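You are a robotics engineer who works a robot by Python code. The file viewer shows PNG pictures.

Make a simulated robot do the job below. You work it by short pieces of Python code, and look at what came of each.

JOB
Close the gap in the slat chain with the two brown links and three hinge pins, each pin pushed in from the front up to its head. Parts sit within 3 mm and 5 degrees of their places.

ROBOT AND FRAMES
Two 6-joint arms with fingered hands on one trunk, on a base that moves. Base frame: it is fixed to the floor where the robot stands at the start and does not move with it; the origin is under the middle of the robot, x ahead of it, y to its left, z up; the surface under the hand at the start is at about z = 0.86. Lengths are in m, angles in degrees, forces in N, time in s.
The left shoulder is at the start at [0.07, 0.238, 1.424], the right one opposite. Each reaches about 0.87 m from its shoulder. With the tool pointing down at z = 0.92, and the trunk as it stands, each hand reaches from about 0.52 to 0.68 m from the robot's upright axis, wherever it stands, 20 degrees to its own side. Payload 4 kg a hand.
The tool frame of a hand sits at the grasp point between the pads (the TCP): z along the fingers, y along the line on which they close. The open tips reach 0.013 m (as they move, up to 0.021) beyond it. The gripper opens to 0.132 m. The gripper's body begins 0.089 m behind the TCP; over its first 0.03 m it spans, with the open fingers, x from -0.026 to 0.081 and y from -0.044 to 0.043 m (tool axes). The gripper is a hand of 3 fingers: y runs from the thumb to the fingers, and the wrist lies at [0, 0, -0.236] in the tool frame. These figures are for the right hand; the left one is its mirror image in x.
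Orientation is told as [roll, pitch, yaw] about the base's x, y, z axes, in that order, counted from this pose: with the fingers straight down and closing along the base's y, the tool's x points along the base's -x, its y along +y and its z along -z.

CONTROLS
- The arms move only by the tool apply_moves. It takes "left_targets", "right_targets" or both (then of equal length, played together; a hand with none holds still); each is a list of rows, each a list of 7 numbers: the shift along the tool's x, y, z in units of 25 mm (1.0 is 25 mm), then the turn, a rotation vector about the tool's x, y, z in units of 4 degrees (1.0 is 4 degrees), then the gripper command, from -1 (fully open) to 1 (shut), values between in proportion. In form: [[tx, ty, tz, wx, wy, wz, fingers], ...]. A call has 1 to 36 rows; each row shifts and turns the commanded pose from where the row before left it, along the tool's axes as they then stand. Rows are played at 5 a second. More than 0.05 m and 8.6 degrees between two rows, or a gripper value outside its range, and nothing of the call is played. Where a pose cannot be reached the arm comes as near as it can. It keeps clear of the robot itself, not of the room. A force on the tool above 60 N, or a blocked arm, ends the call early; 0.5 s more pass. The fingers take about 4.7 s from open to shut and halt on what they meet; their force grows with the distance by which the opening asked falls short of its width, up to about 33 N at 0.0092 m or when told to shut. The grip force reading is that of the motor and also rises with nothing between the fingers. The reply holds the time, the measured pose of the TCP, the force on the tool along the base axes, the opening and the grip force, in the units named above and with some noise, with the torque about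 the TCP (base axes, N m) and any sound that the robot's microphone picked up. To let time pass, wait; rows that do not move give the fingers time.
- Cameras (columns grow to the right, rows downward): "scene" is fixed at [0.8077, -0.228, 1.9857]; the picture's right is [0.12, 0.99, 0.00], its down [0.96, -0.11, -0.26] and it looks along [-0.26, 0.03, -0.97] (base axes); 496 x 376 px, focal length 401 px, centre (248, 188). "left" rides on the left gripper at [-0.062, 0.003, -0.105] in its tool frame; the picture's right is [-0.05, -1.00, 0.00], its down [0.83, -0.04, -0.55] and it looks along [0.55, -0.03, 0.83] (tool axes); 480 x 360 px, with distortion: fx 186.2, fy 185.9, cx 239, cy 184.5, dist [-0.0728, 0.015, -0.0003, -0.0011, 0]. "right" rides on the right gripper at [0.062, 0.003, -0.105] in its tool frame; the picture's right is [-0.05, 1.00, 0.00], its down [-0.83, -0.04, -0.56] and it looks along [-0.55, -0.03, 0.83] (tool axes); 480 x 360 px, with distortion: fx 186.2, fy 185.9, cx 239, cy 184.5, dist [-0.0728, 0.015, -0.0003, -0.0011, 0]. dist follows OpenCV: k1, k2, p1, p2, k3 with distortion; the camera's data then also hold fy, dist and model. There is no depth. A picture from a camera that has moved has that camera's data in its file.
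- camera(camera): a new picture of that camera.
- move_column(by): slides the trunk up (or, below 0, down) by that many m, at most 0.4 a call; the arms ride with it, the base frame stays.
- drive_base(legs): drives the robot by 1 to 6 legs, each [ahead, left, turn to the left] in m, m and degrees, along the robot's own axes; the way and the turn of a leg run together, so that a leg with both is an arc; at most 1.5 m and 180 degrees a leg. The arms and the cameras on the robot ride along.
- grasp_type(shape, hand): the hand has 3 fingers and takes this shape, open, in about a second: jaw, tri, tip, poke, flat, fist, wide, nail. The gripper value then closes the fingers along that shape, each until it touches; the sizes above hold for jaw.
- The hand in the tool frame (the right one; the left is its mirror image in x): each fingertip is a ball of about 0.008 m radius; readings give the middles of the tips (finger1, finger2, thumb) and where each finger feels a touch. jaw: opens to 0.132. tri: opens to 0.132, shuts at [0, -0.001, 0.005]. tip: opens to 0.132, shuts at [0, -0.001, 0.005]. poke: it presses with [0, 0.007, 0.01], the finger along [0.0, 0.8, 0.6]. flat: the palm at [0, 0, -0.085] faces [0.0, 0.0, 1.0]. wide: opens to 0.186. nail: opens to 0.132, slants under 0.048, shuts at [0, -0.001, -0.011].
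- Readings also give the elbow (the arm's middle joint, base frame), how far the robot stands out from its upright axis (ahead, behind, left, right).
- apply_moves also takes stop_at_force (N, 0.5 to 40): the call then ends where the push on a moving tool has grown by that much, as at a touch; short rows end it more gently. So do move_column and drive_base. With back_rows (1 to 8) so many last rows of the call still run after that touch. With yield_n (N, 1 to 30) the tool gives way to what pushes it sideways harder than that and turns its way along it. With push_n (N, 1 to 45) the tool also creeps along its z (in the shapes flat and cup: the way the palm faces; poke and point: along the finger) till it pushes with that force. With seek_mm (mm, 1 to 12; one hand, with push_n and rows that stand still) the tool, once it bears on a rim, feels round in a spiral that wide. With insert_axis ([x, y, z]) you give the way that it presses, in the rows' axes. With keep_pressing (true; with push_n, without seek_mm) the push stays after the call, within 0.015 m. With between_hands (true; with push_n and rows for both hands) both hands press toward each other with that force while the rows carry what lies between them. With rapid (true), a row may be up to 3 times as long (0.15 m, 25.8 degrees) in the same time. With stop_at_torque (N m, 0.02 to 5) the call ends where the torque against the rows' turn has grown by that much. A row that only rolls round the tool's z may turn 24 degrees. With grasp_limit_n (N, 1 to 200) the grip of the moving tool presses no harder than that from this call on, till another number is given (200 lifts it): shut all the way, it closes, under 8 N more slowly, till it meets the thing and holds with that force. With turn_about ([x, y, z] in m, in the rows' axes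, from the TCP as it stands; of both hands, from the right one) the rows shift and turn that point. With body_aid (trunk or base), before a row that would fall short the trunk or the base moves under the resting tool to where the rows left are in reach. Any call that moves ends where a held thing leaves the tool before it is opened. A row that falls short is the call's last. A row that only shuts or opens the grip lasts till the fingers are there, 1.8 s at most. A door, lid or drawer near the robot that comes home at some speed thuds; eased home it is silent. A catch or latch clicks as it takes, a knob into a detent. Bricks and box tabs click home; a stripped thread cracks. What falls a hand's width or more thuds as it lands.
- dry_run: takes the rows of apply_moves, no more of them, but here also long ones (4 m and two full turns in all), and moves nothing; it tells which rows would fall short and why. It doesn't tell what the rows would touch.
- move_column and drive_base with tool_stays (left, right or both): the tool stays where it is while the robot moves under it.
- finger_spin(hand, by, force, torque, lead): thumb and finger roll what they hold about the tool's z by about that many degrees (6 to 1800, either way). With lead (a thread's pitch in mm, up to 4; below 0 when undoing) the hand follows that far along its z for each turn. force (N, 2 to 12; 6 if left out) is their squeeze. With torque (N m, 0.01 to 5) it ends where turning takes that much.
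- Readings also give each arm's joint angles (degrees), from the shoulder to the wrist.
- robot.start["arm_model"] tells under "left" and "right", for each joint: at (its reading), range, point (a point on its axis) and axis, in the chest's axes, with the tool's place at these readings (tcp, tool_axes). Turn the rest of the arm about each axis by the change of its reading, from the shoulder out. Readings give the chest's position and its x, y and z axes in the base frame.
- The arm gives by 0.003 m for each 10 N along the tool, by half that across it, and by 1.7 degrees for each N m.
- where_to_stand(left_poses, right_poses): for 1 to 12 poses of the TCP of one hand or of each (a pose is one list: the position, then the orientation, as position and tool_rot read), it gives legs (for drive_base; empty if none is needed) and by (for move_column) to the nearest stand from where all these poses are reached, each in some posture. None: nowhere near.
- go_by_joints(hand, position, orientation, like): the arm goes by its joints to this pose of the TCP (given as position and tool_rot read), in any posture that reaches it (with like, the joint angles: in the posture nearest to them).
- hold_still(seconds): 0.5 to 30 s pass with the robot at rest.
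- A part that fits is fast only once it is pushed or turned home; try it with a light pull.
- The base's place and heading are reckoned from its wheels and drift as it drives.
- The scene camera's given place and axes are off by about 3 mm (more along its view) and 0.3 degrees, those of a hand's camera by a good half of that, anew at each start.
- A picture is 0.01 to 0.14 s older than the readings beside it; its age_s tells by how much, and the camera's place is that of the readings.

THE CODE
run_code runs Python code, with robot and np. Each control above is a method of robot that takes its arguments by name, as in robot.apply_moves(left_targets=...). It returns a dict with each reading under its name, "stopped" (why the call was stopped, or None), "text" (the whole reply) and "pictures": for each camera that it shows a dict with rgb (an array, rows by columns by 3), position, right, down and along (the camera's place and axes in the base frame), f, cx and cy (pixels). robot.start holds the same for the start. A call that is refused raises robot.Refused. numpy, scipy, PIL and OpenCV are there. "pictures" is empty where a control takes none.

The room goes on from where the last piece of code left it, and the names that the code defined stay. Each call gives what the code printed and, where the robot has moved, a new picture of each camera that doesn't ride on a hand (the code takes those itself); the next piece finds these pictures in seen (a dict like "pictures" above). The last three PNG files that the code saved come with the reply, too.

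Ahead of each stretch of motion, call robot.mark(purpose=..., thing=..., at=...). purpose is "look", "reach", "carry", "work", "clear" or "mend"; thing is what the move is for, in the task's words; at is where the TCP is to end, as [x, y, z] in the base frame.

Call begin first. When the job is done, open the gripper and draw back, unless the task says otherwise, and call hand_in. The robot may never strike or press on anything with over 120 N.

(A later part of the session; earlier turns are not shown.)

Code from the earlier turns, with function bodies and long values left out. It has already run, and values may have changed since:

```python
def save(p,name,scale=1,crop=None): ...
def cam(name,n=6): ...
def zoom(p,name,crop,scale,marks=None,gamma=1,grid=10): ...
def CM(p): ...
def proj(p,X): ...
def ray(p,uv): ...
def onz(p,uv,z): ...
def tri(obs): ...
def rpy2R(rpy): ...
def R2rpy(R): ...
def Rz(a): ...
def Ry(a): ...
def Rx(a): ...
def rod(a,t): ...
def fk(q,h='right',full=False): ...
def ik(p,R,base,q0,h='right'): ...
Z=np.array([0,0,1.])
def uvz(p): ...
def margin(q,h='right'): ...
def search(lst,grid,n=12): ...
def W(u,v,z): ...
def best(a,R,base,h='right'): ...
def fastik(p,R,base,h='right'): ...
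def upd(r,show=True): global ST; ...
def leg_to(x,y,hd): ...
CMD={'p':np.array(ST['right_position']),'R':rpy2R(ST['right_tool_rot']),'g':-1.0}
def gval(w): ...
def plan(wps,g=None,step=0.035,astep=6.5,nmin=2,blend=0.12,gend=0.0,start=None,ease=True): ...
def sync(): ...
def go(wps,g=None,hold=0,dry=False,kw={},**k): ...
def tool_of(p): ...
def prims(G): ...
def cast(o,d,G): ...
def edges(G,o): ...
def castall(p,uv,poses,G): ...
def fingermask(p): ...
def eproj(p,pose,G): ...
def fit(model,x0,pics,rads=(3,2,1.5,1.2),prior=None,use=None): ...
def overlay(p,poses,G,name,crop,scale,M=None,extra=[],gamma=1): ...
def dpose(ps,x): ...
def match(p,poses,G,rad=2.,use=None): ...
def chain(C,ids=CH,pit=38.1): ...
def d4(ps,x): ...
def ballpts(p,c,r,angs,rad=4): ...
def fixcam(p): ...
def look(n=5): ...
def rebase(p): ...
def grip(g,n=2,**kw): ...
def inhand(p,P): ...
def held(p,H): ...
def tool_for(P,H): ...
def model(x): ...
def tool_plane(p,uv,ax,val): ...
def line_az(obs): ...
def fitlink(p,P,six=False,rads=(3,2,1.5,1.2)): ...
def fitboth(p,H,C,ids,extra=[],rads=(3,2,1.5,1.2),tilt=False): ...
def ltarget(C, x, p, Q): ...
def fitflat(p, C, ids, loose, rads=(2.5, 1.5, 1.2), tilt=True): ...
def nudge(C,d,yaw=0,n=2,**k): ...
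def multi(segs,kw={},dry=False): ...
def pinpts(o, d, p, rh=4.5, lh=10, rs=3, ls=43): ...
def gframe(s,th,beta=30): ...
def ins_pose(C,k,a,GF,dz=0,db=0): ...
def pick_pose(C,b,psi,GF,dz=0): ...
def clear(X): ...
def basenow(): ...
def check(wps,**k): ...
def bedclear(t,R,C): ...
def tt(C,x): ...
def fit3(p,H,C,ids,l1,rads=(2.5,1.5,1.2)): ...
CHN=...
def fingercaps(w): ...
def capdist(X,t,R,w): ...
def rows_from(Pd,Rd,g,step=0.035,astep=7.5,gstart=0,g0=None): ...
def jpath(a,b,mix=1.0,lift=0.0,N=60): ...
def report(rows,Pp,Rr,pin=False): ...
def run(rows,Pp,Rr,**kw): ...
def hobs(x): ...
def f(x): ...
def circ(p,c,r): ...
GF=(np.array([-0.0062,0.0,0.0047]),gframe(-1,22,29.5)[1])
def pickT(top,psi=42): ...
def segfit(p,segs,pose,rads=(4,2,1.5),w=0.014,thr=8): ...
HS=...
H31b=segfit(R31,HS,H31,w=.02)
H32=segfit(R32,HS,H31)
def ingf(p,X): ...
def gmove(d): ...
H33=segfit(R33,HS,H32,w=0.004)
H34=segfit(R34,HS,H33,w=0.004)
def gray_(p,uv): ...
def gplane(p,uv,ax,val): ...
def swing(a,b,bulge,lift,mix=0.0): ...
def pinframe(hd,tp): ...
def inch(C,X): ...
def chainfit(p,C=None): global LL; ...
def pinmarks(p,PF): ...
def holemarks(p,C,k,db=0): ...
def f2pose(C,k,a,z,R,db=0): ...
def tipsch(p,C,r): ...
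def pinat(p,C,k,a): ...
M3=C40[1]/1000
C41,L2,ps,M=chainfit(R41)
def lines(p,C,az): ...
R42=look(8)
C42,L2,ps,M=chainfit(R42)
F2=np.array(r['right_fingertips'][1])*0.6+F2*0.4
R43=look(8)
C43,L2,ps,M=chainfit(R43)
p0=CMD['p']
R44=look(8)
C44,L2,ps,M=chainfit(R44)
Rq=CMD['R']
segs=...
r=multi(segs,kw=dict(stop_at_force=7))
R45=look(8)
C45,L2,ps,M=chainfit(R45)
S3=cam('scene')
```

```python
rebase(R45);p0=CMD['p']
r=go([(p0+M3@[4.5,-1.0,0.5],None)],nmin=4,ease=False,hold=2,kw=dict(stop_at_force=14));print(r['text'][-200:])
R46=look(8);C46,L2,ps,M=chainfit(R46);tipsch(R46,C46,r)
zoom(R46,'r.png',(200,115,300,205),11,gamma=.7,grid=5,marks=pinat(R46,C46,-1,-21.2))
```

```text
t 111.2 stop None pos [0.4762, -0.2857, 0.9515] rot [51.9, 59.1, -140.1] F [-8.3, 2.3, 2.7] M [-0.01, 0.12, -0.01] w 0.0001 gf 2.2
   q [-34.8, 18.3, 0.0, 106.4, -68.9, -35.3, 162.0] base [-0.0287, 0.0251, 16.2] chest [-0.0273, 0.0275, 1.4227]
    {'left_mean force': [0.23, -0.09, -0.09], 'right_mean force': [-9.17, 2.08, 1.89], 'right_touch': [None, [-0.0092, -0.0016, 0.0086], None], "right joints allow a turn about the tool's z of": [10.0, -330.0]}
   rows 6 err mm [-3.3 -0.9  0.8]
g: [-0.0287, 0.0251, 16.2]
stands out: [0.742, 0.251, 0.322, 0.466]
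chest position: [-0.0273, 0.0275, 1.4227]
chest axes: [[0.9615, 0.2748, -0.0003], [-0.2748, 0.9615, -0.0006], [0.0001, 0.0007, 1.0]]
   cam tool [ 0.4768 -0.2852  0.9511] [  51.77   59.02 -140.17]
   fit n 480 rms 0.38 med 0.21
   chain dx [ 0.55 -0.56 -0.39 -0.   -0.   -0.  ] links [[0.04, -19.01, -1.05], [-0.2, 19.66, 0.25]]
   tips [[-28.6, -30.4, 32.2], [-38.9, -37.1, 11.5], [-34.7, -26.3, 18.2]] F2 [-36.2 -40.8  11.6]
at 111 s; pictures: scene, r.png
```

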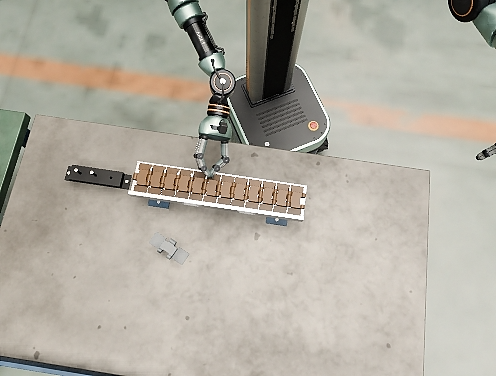

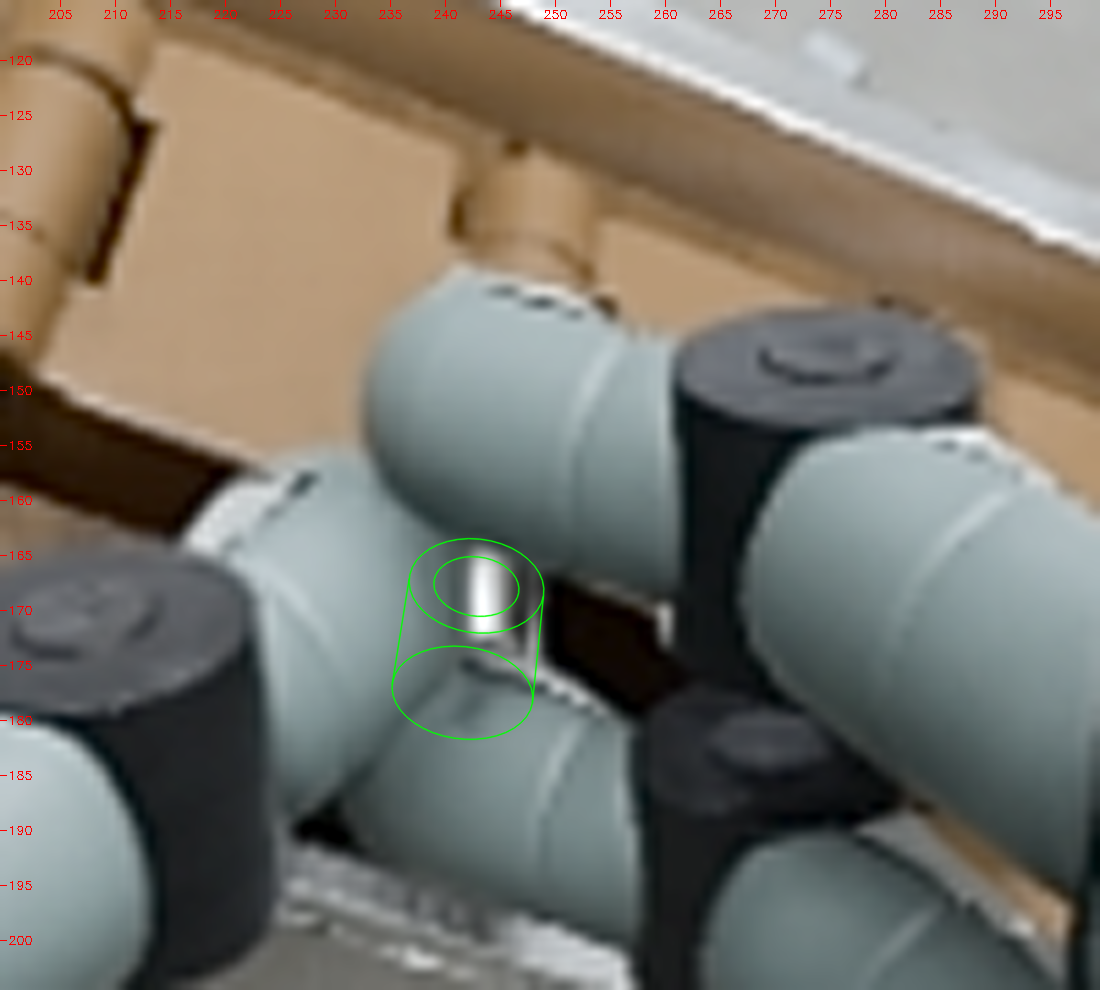

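```python
rebase(R46);p0=CMD['p'];pb=p0+M3@[-42,-2,8]
robot.mark(purpose='clear',thing='first hinge pin',at=[float(a) for a in pb])
r=multi([dict(wps=[(p0+M3@[-12,1,1.5],None)],step=0.006,ease=False),dict(wps=[(pb,None)],g=gval(0.02),step=0.012,ease=False,gend=0.3)])
R47=look(8);C47,L2,ps,M=chainfit(R47)
zoom(R47,'r.png',(150,85,330,175),8,gamma=.7,marks=pinat(R47,C47,-1,-21.2)[1:4]+pinat(R47,C47,-2,-21.2)[1:4]);zoom(R47,'r2.png',(225,110,305,170),14,gamma=.6)
S4=cam('scene');zoom(S4,'s.png',(170,160,260,215),14)
```

```text
t 112.9 stop None pos [0.4403, -0.2764, 0.9591] rot [52.0, 59.4, -139.8] F [-0.4, -0.2, -0.6] M [0.0, 0.03, -0.04] w 0.0193 gf 0.0
   q [-41.0, 15.8, 0.0, 111.1, -74.4, -35.8, 164.9] base [-0.0286, 0.0251, 16.2] chest [-0.0254, 0.0263, 1.4237]
    {"right joints allow a turn about the tool's z of": [0.0, -330.0]}
   rows 6 err mm [ 4.6 -0.2  0. ]
   cam tool [ 0.4414 -0.2775  0.9585] [  51.93   59.15 -139.97]
   fit n 663 rms 0.35 med 0.26
   chain dx [ 0.83 -0.47 -0.91  0.08  0.   -0.  ] links [[0.44, -19.12, -0.82], [-0.12, 19.74, 0.15]]
at 113 s; pictures: scene, r.png, r2.png, s.png
```

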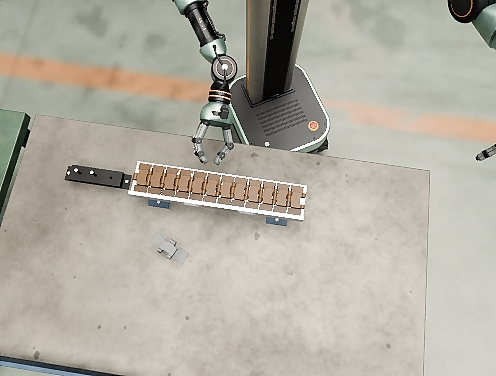

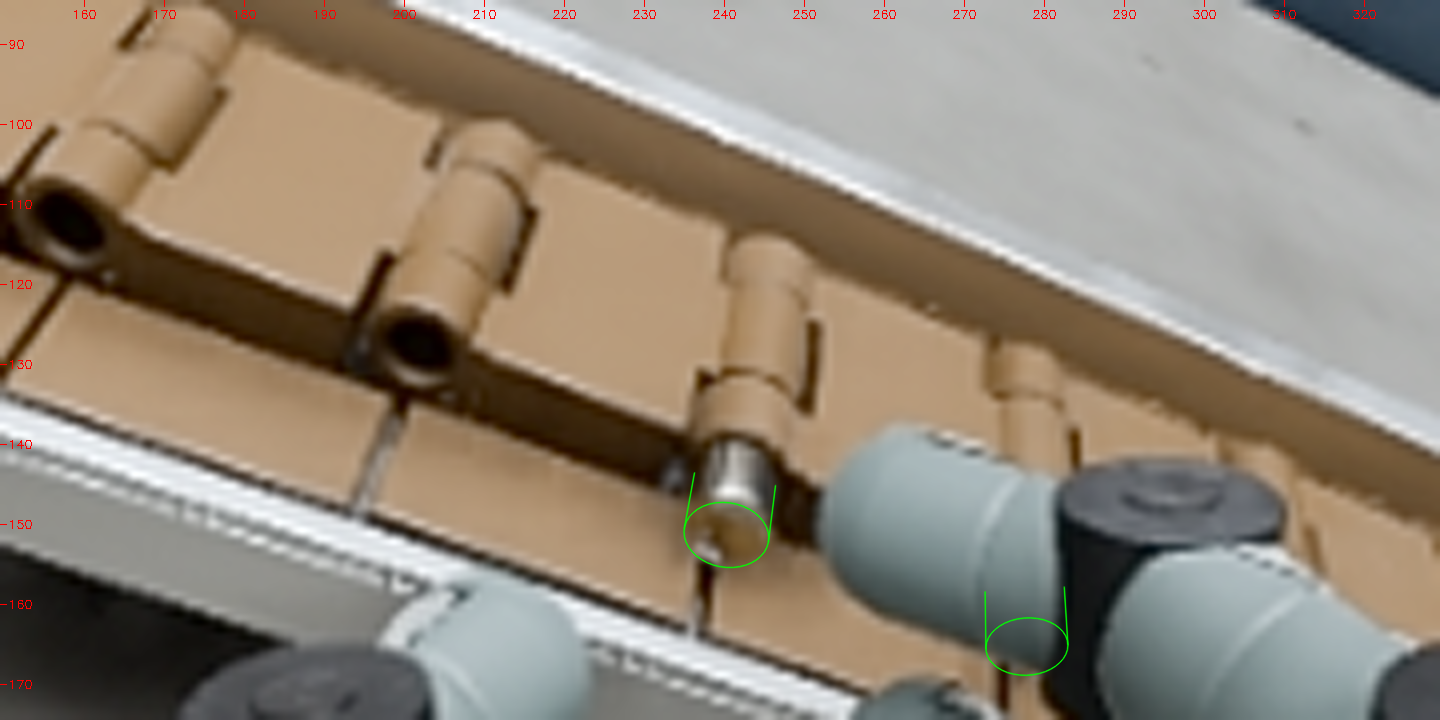

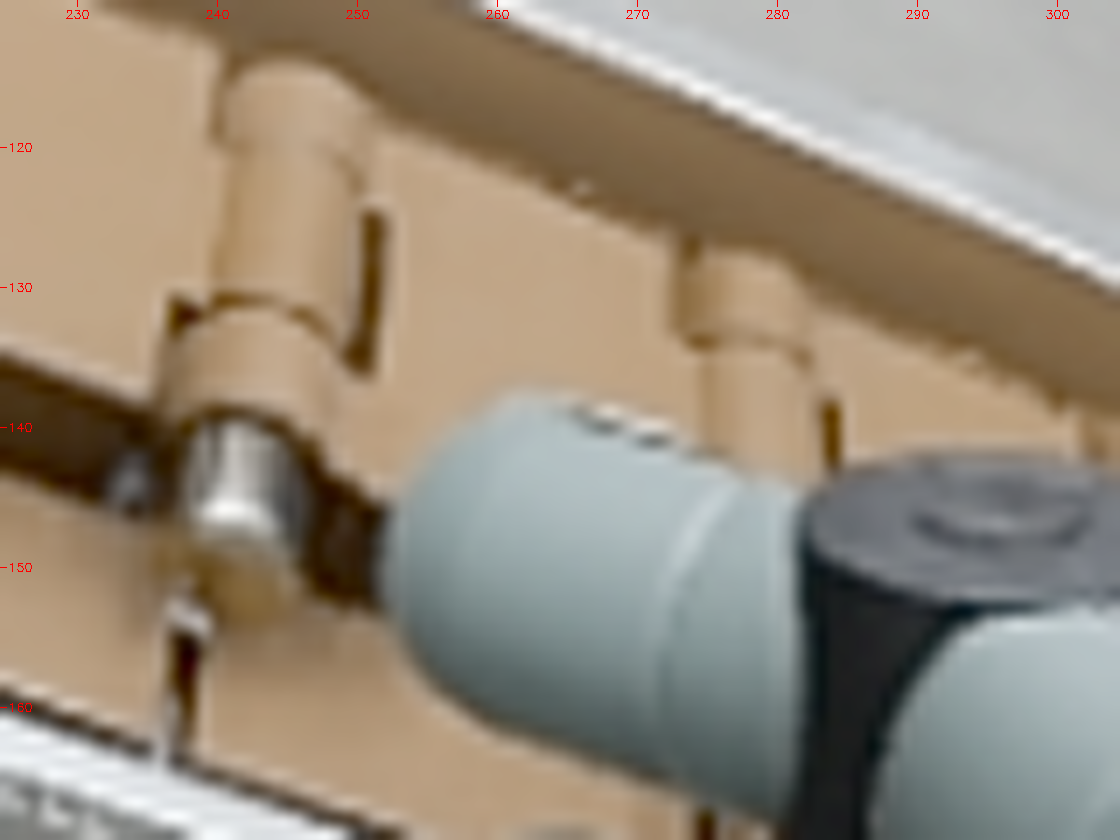

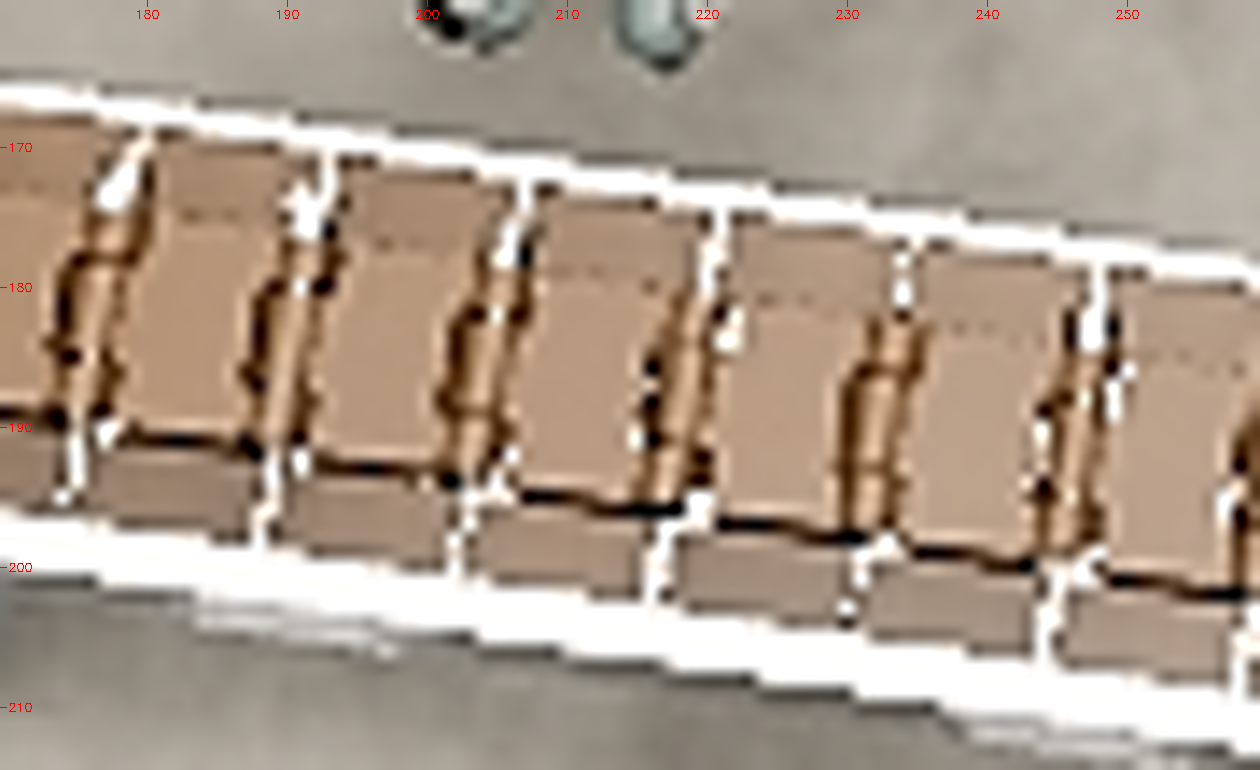

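```python
HO=(np.mean([h[0] for h in (H31b,H32,H33,H34)],0),CHN[1]);print(HO[0])
LL=L2.copy()
OFF=np.array([-3.6,0.0,-1.0])   # head top in the grasp frame
def pickT(top,psi=42):
    F=Rz(psi)@Ry(90);return tool_for((top-F@OFF/1000,F),GF)
top=dpose(HO,[0,0.3,32,0,0,0])[0];t,R=pickT(top,45);hov=(t+[0,0,0.020],R)
rebase(R47)
PR=rows_from(*swing((CMD['p'],CMD['R']),hov,-0.02,0.03),gval(0.018),astep=8.2)
if report(*PR):
    robot.mark(purpose='reach',thing='second hinge pin',at=[float(a) for a in t])
    r=run(*PR)
    R48=look();H48=segfit(R48,HS,HO,w=.018)
    top=dpose(H48,[0,0.3,32,0,0,0])[0];print(ingf(R48,top))
    zoom(R48,'r.png',(210,110,280,200),12,gamma=.6,grid=5,marks=pinpts(top-[0,0,.01],-Z,R48,rh=4.75,ls=22))
```

```text
[ 0.4271 -0.6109  0.8842]
   margins [7, 11, 20, 24, 23, 24, 23, 22, 23, 24, 27, 22, 19, 17, 16, 16, 17, 19, 20, 21]
   tip in chain [[-60, -37, 22], [-60, -57, 26], [-59, -95, 33], [-57, -132, 38], [-54, -168, 40], [-48, -205, 39], [-39, -243, 33], [-28, -283, 23], [-13, -321, 8], [-1, -352, -5]]
   body clear 33
    19 every row is in reach
t 117.7 stop None pos [0.4321, -0.6032, 0.9356] rot [-11.1, -19.1, -103.7] F [-0.2, 0.8, -0.3] M [0.0, -0.02, 0.0] w 0.0178 gf 0.1
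   q [-0.5, 59.4, 0.0, 56.2, 45.1, -84.8, 5.2] base [-0.0286, 0.0251, 16.2] chest [-0.0234, 0.0251, 1.4233]
    {"right joints allow a turn about the tool's z of": [160.0, -170.0]}
   err mm [ 1.5 -0.2  0.6]
   cam tool [ 0.4316 -0.6034  0.9347] [ -11.1   -19.29 -103.77]
   holder n 192 med 0.18 dx [-0.09 -1.11 -0.07 -0.14]
[16.2034  0.6594 -2.4062]
at 118 s; pictures: scene, r.png
```

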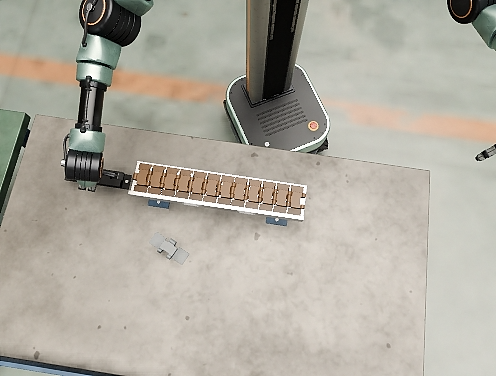

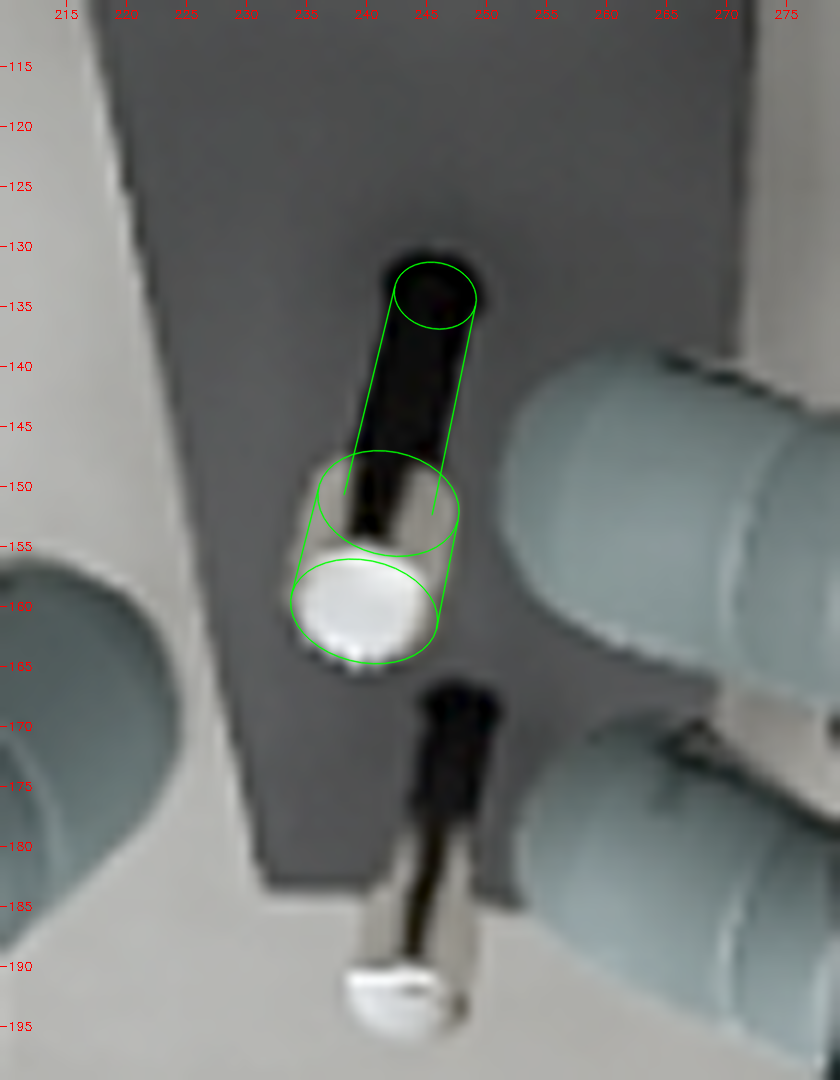

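```python
OFF=np.array([-3.6,-0.8,-1.0]);top=dpose(H48,[0,0.5,32,0,0,0])[0];rebase(R48);t,R=pickT(top,45)
r=go([(t+[0,0,0.012],R),(t,R)],g=gval(0.014),step=0.007,hold=1)
R49=look();H49=segfit(R49,HS,H48,w=.014)
top=dpose(H49,[0,0.5,32,0,0,0])[0];print(ingf(R49,top))
zoom(R49,'r.png',(215,130,270,195),16,gamma=.6,grid=5,marks=pinpts(top-[0,0,.01],-Z,R49,rh=4.75,ls=22))
```

```text
t 119.3 stop None pos [0.4301, -0.6009, 0.917] rot [-11.3, -18.6, -103.1] F [-1.2, -0.8, 0.2] M [0.0, 0.0, 0.0] w 0.0149 gf 0.1
   q [1.5, 56.8, 0.0, 52.7, 42.6, -83.0, 2.9] base [-0.0286, 0.0251, 16.2] chest [-0.0235, 0.0251, 1.4233]
    {"right joints allow a turn about the tool's z of": [170.0, -170.0]}
   rows 6 err mm [0.4 2.3 2.1]
   cam tool [ 0.4302 -0.6023  0.9158] [ -11.27  -18.67 -103.08]
   holder n 186 med 0.2 dx [ 0.48 -0.17 -0.65  0.04]
[-2.0659 -1.4619 -2.0087]
at 119 s; pictures: scene, r.png
```

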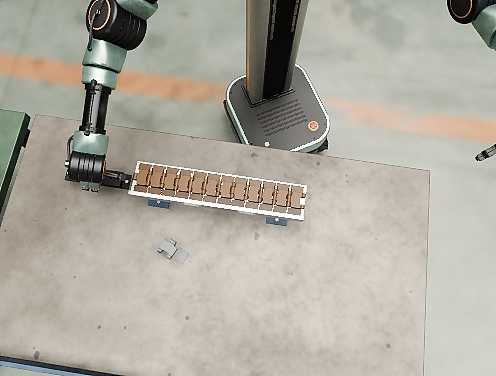

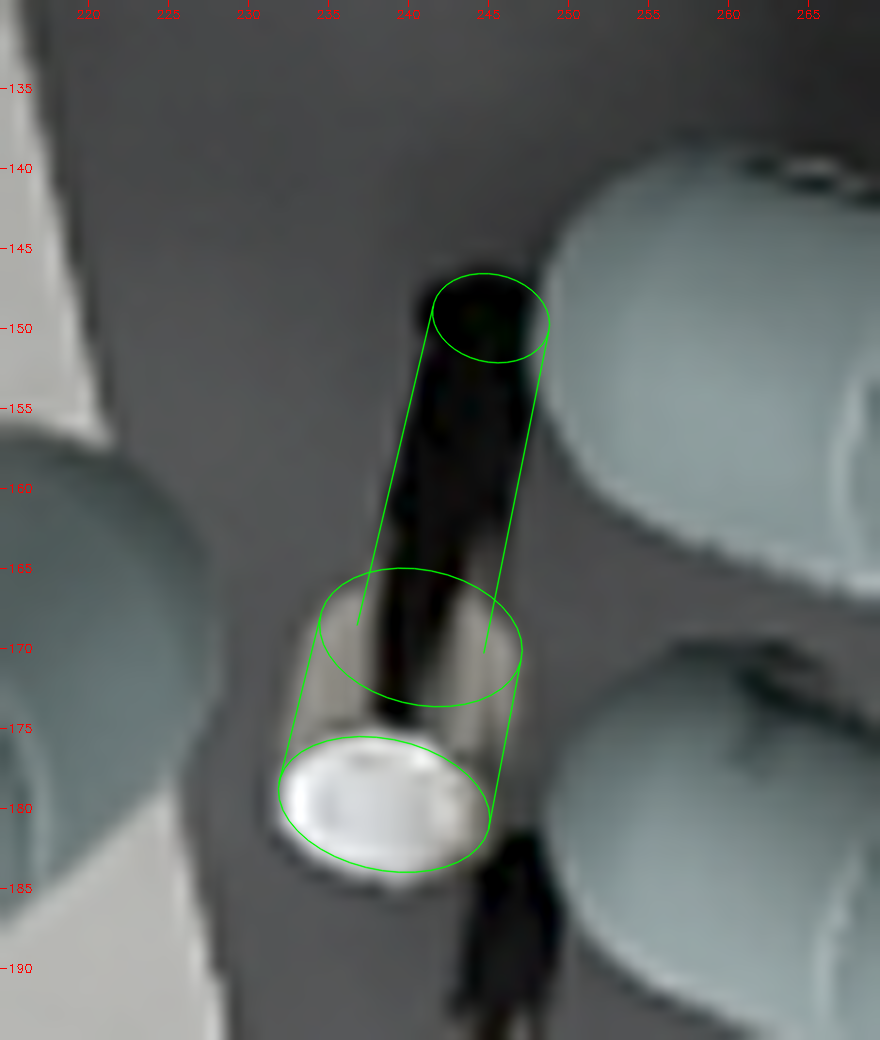

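```python
rebase(R49);pg=gmove([1.5,-0.5,-1.0])
r=multi([dict(wps=[(pg,None)],nmin=2,ease=False),dict(wps=[(pg,None)],g=1.0,nmin=3,ease=False)],kw=dict(grasp_limit_n=6.5));print(r['right_fingertips'])
R50=look();H50=segfit(R50,HS,H49,w=0.004)
top=dpose(H50,[0,0.5,32,0,0,0])[0];print(ingf(R50,top),ingf(R50,top-[0,0,.05]))
zoom(R50,'r.png',(215,130,270,195),16,gamma=.6,grid=5,marks=pinpts(top-[0,0,.01],-Z,R50,rh=4.75,ls=22)[1:2])
```

```text
t 121.4 stop None pos [0.4288, -0.6026, 0.9151] rot [-11.2, -18.6, -103.1] F [1.3, 0.4, 0.9] M [-0.05, -0.04, 0.01] w 0.0017 gf 7.0
   q [1.8, 56.5, 0.0, 52.0, 42.3, -82.6, 2.6] base [-0.0286, 0.0251, 16.2] chest [-0.0235, 0.0252, 1.4233]
    {'left_mean force': [-0.22, 0.37, -0.11], 'right_mean force': [0.27, -0.44, 0.41], 'right_touch': [None, [-0.0106, 0.0044, 0.0052], [-0.0049, -0.0039, 0.0035]], "right joints allow a turn about the tool's z of": [170.0, -170.0]}
   rows 5 err mm [-1.1  0.8  0.8]
[[0.0118, 0.0032, 0.003], [-0.0117, 0.0097, 0.0057], [-0.0001, -0.0095, 0.0027]]
   cam tool [ 0.43   -0.6036  0.9141] [ -11.29  -18.69 -103.08]
   holder n 180 med 0.2 dx [0.41 0.12 0.72 0.03]
[-4.5269 -1.013  -0.5803] [45.4722 -1.1959 -0.8136]
at 121 s; pictures: scene, r.png
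```

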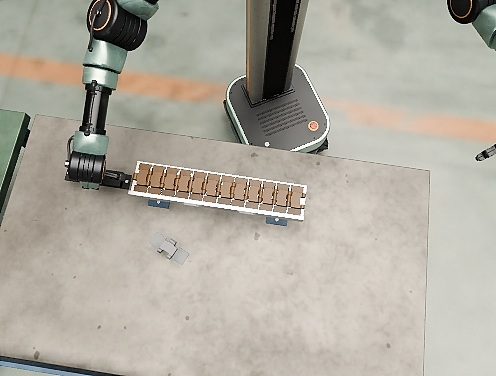

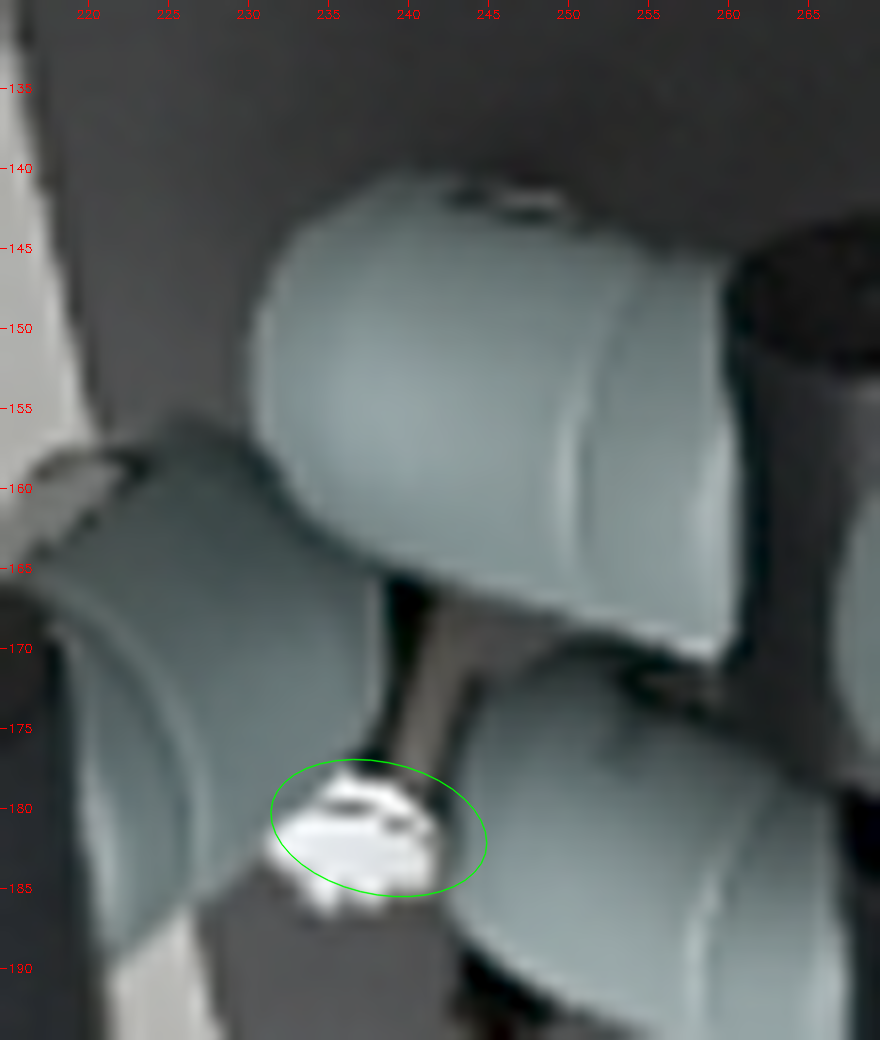

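```python
rebase(R50)
robot.mark(purpose='carry',thing='second hinge pin',at=[float(a) for a in ins_pose(CHN,1,-75,GF)[0]])
r=go([(CMD['p']+[0.001,0,0.030],None)],step=0.006);print(r['right_fingertips'])
R51=look();H51=segfit(R51,HS,H50,w=0.004)
zoom(R51,'r2.png',(220,115,270,195),15,gamma=.6,grid=5)
```

```text
t 123.4 stop None pos [0.4314, -0.6023, 0.9448] rot [-11.3, -18.6, -103.0] F [0.0, -0.3, -0.3] M [0.0, -0.02, 0.01] w 0.0017 gf 6.6
   q [-2.8, 61.4, 0.0, 58.5, 48.3, -85.1, 5.8] base [-0.0286, 0.0251, 16.2] chest [-0.0234, 0.025, 1.4233]
    {'right_touch': [None, [-0.0103, 0.0034, 0.0059], [-0.0048, -0.0045, 0.0049]], "right joints allow a turn about the tool's z of": [160.0, -170.0]}
   rows 8 err mm [0.4 1.3 0.7]
[[0.0118, 0.0032, 0.003], [-0.0117, 0.0097, 0.0057], [-0.0001, -0.0095, 0.0027]]
   cam tool [ 0.4305 -0.6028  0.9445] [ -11.28  -18.65 -103.07]
   holder n 178 med 0.19 dx [-0.59  0.35  0.55  0.09]
at 123 s; pictures: scene, r2.png
```

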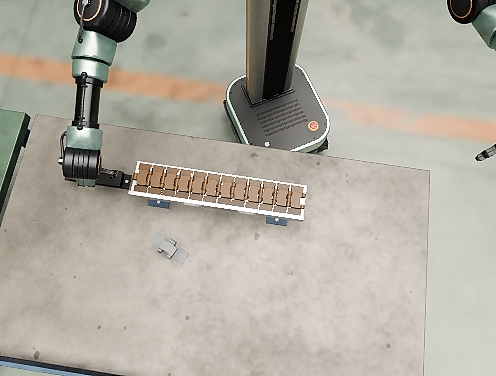

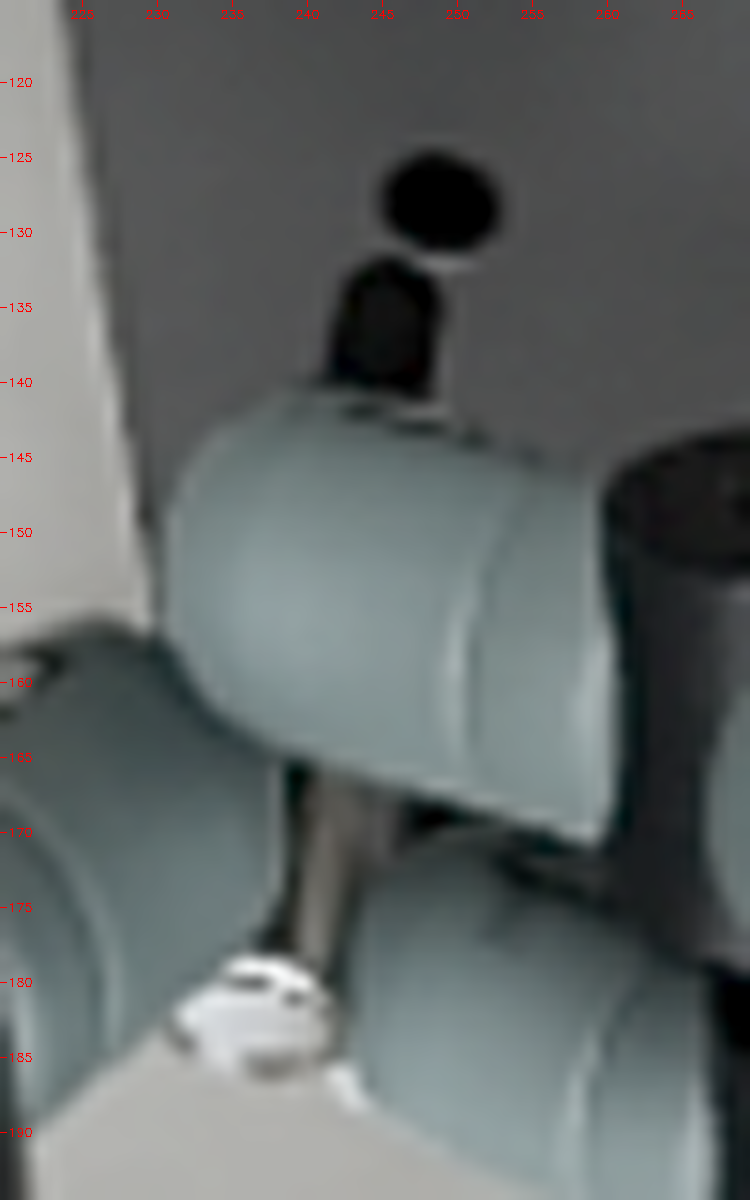

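```python
hd=gplane(R51,(236.9,182.2),0,-4.3);tp=gplane(R51,(245.3,135.1),0,45.4);print(hd,tp)
PF=pinframe(hd,tp+[0,-0.8,-3.0]);rebase(R51)
pre=ins_pose(CHN,1,-47,PF,3.5)
PR=rows_from(*swing((CMD['p'],CMD['R']),pre,-0.055,0.02),1.0,astep=6,step=.022)
if report(*PR,pin=True):
    r=run(*PR);print(r['right_fingertips'])
    R52=look(8);C52,L2,ps,M=chainfit(R52);print('tip',inch(C52,held(R52,PF)[0]))
    zoom(R52,'r.png',(215,100,275,195),12,gamma=.7,grid=5,marks=pinmarks(R52,PF));zoom(R52,'r2.png',(230,118,260,148),28,gamma=.7,grid=5)
```

```text
[-4.3    -0.7703 -2.288 ] [45.4     1.3304 -1.256 ]
   margins [19, 18, 16, 13, 10, 8, 6, 7, 9, 14, 19, 20, 18, 17, 16, 16, 17, 18, 20, 22, 24, 25, 22, 20, 19]
   tip in chain [[2, -358, -37], [-8, -343, -33], [-26, -313, -25], [-41, -279, -16], [-54, -241, -7], [-62, -202, 0], [-66, -165, 6], [-68, -128, 11], [-66, -92, 15], [-63, -57, 17], [-57, -20, 18], [-50, 17, 18], [-47, 37, 18]]
   body clear 41
    24 every row is in reach
t 128.9 stop None pos [0.4359, -0.1983, 0.9523] rot [53.9, 55.1, -137.8] F [0.2, -0.4, -0.9] M [-0.04, -0.01, 0.02] w 0.0012 gf 6.3
   q [-36.9, -4.0, 0.0, 110.5, -82.5, -30.0, 149.7] base [-0.0286, 0.0251, 16.2] chest [-0.0241, 0.0267, 1.4245]
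    {'right_touch': [None, [-0.0103, 0.0029, 0.0051], [-0.0049, -0.0053, 0.0041]], "right joints allow a turn about the tool's z of": [20.0, -320.0]}
   err mm [-1.  -0.6 -0.3]
[[0.0118, 0.0032, 0.003], [-0.0129, 0.0093, 0.0058], [0.0002, -0.0086, 0.0048]]
   cam tool [ 0.4364 -0.1974  0.9523] [  54.01   55.07 -137.75]
   fit n 651 rms 0.4 med 0.24
   chain dx [ 0.92 -0.9  -0.21  0.19 -0.    0.  ] links [[-0.35, -19.09, -0.31], [-0.85, 19.38, 0.17]]
tip [-48.3497  39.128   13.5042]
at 129 s; pictures: scene, r.png, r2.png
```

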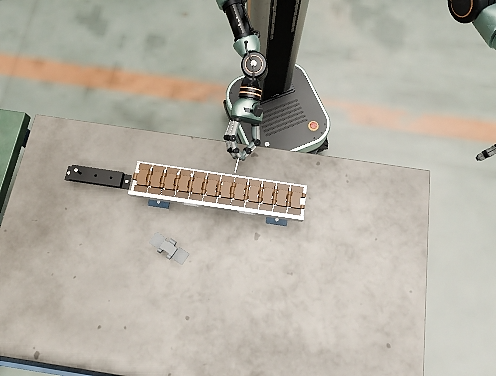

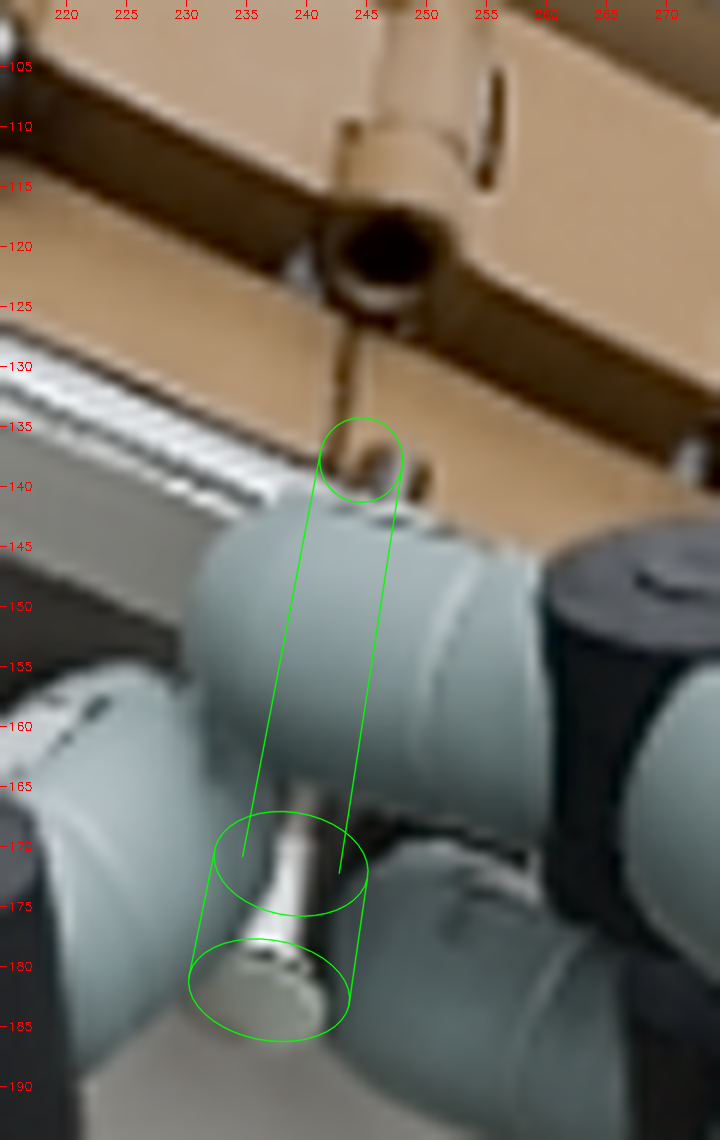

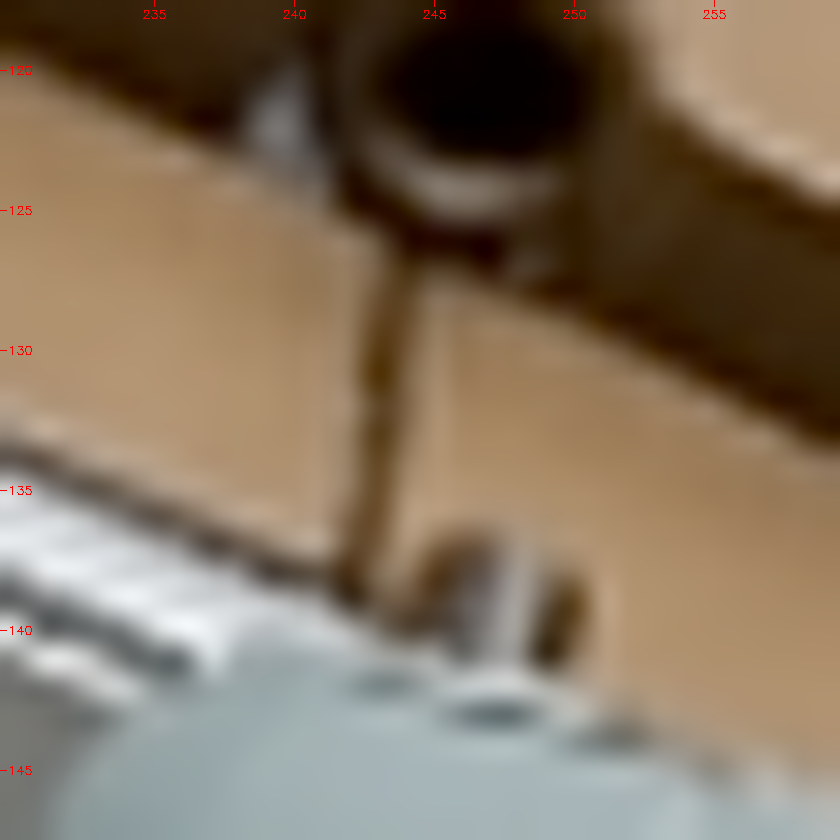

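```python
hd=gplane(R52,(236.7,182.4),0,-4.3);tp=gplane(R52,(247.1,139.5),0,45.2);print(hd,tp)
PF=pinframe(hd,tp);rebase(R52)
tips0=np.array([[0.012,0.0032,0.003],[-0.012,0.0093,0.0057],[0,-0.0088,0.0038]])
def rolled(PF,a): return PF[0],PF[1]@Rx(-a)
PFr=rolled(PF,2.5)
t,R=ins_pose(C52,1,3,PFr,0.3,0.3);print([inch(C52,t+R@q).round(1) for q in tips0],best(t,R,basenow()))
robot.mark(purpose='work',thing='second hinge pin',at=[float(a) for a in t])
r=go([ins_pose(C52,1,-29,PFr,0.8,0.4)],step=0.007)
R53=look(8);C53,L2,ps,M=chainfit(R53);T=held(R53,PF);print('tip in chain',inch(C53,T[0]),T[1][:,0]@C53[1])
zoom(R53,'r.png',(215,105,275,195),12,gamma=.7,grid=5,marks=pinmarks(R53,PF));zoom(R53,'r2.png',(230,118,260,148),28,gamma=.6,grid=5)
```

```text
[-4.3    -0.7498 -2.5893] [45.2    -2.089  -4.5219]
[array([-41.3,  44.7,  30.3]), array([-44.3,  28.3,  11.8]), array([-46.2,  49.8,  14.8])] (np.float64(24.79970385833485), array([-30.6338,   6.0834,   0.    , 106.4123, -69.5284, -29.795 , 147.2003]))
t 130.7 stop None pos [0.4544, -0.2035, 0.9505] rot [51.8, 57.0, -136.1] F [-0.3, -0.7, -0.3] M [-0.01, -0.03, 0.03] w 0.0004 gf 6.4
   q [-35.4, 2.1, 0.0, 109.5, -76.4, -28.2, 150.4] base [-0.0286, 0.0251, 16.2] chest [-0.024, 0.0266, 1.4245]
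    {'right_touch': [None, [-0.0101, 0.0028, 0.0062], [-0.0054, -0.0041, 0.0047]], "right joints allow a turn about the tool's z of": [20.0, -320.0]}
   rows 5 err mm [-0.3  0.2  0.3]
   cam tool [ 0.4559 -0.2052  0.9499] [  51.92   56.95 -136.1 ]
   fit n 605 rms 0.4 med 0.25
   chain dx [ 0.99 -1.78 -0.12  0.27 -0.    0.  ] links [[-0.23, -18.55, 0.03], [-0.85, 19.67, -0.68]]
tip in chain [-27.4632  38.2385  10.5215] [ 1.     -0.0023  0.0005]
at 131 s; pictures: scene, r.png, r2.png
```

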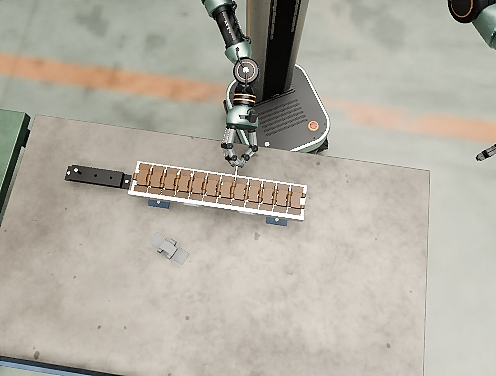

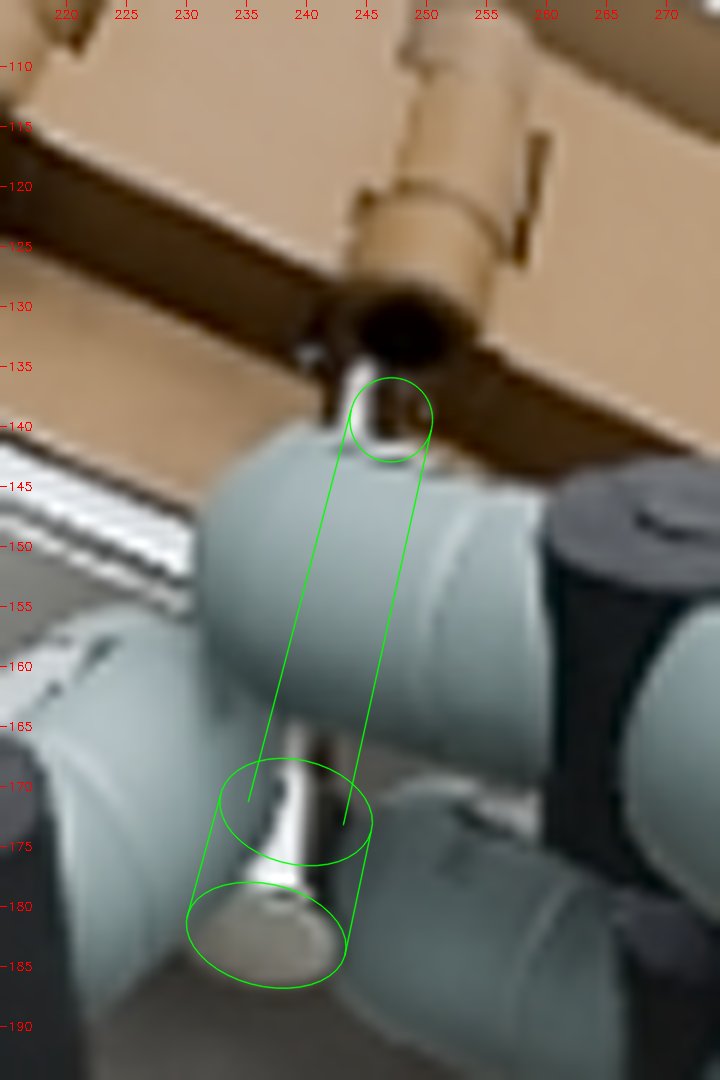

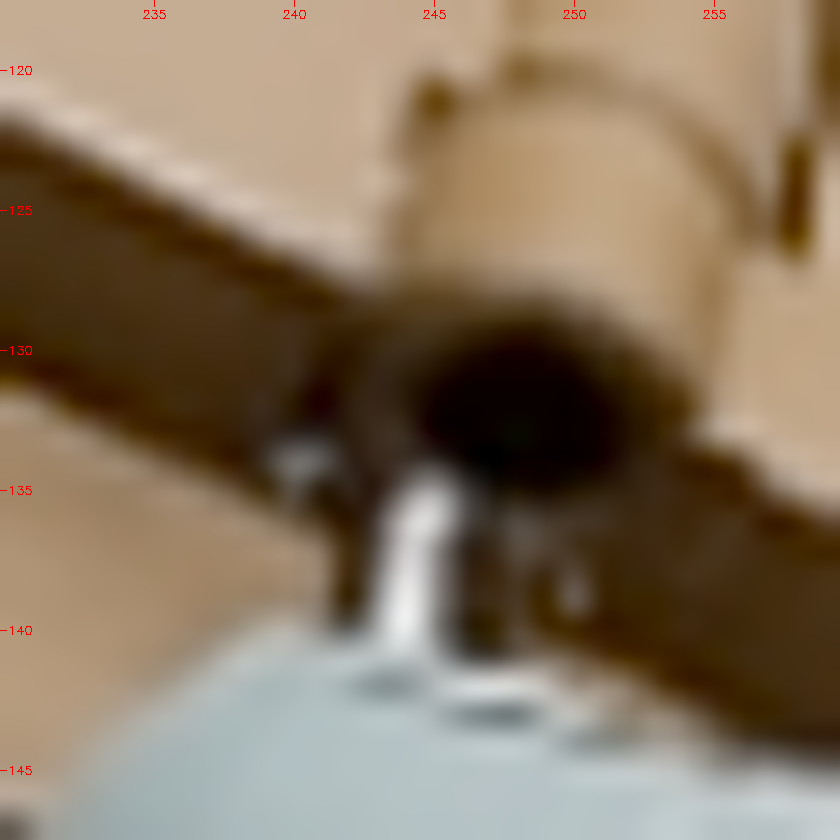

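```python
hd=gplane(R53,(236.8,182.6),0,-4.3);tp=gplane(R53,(244.6,137.7),0,45.2);print(hd,tp)
PF=pinframe(hd,tp);PFr=rolled(PF,2.0);rebase(R53);print(inch(C53,held(R53,PF)[0]))
r=multi([dict(wps=[ins_pose(C53,1,-26,PFr,0.1,0.4)],nmin=3,ease=False),dict(wps=[ins_pose(C53,1,-13,PFr,0.1,0.4)],step=0.0025,ease=False)],kw=dict(stop_at_force=3))
R54=look(8);C54,L2,ps,M=chainfit(R54);T=held(R54,PF);print('tip in chain',inch(C54,T[0]),T[1][:,0]@C54[1]);tipsch(R54,C54,r)
zoom(R54,'r.png',(215,105,275,195),12,gamma=.6,grid=5,marks=pinat(R54,C54,1,inch(C54,T[0])[0]-42.7))
S3=cam('scene');zoom(S3,'s.png',(205,145,265,215),12)
```

```text
[-4.3    -0.9043 -2.7582] [45.2     0.6499 -3.9447]
[-27.5588  41.1246  11.2566]
t 132.9 stop None pos [0.4703, -0.2073, 0.9499] rot [50.0, 56.2, -140.8] F [-0.3, 0.1, 0.5] M [-0.02, -0.03, 0.02] w 0.0002 gf 6.2
   q [-32.1, 1.7, 0.0, 108.8, -70.5, -31.9, 144.6] base [-0.0286, 0.0251, 16.2] chest [-0.0239, 0.0267, 1.4245]
    {'right_touch': [None, [-0.0101, 0.0023, 0.0059], [-0.005, -0.0041, 0.0044]], "right joints allow a turn about the tool's z of": [20.0, -310.0]}
   rows 9 err mm [0.  1.5 0.2]
   cam tool [ 0.4689 -0.2061  0.95  ] [  49.98   56.08 -140.88]
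   fit n 620 rms 0.45 med 0.27
   chain dx [-1.89  0.68  0.12  0.33 -0.    0.  ] links [[0.51, -18.75, -0.76], [0.34, 19.37, 0.11]]
tip in chain [-12.1794  38.3392   9.8714] [ 1.     -0.0008 -0.0061]
   tips [[-54.6, 44.2, 29.9], [-59.7, 28.5, 12.5], [-59.5, 49.6, 14.7]] F2 [-62.3  32.3  10.3]
at 133 s; pictures: scene, r.png, s.png
```

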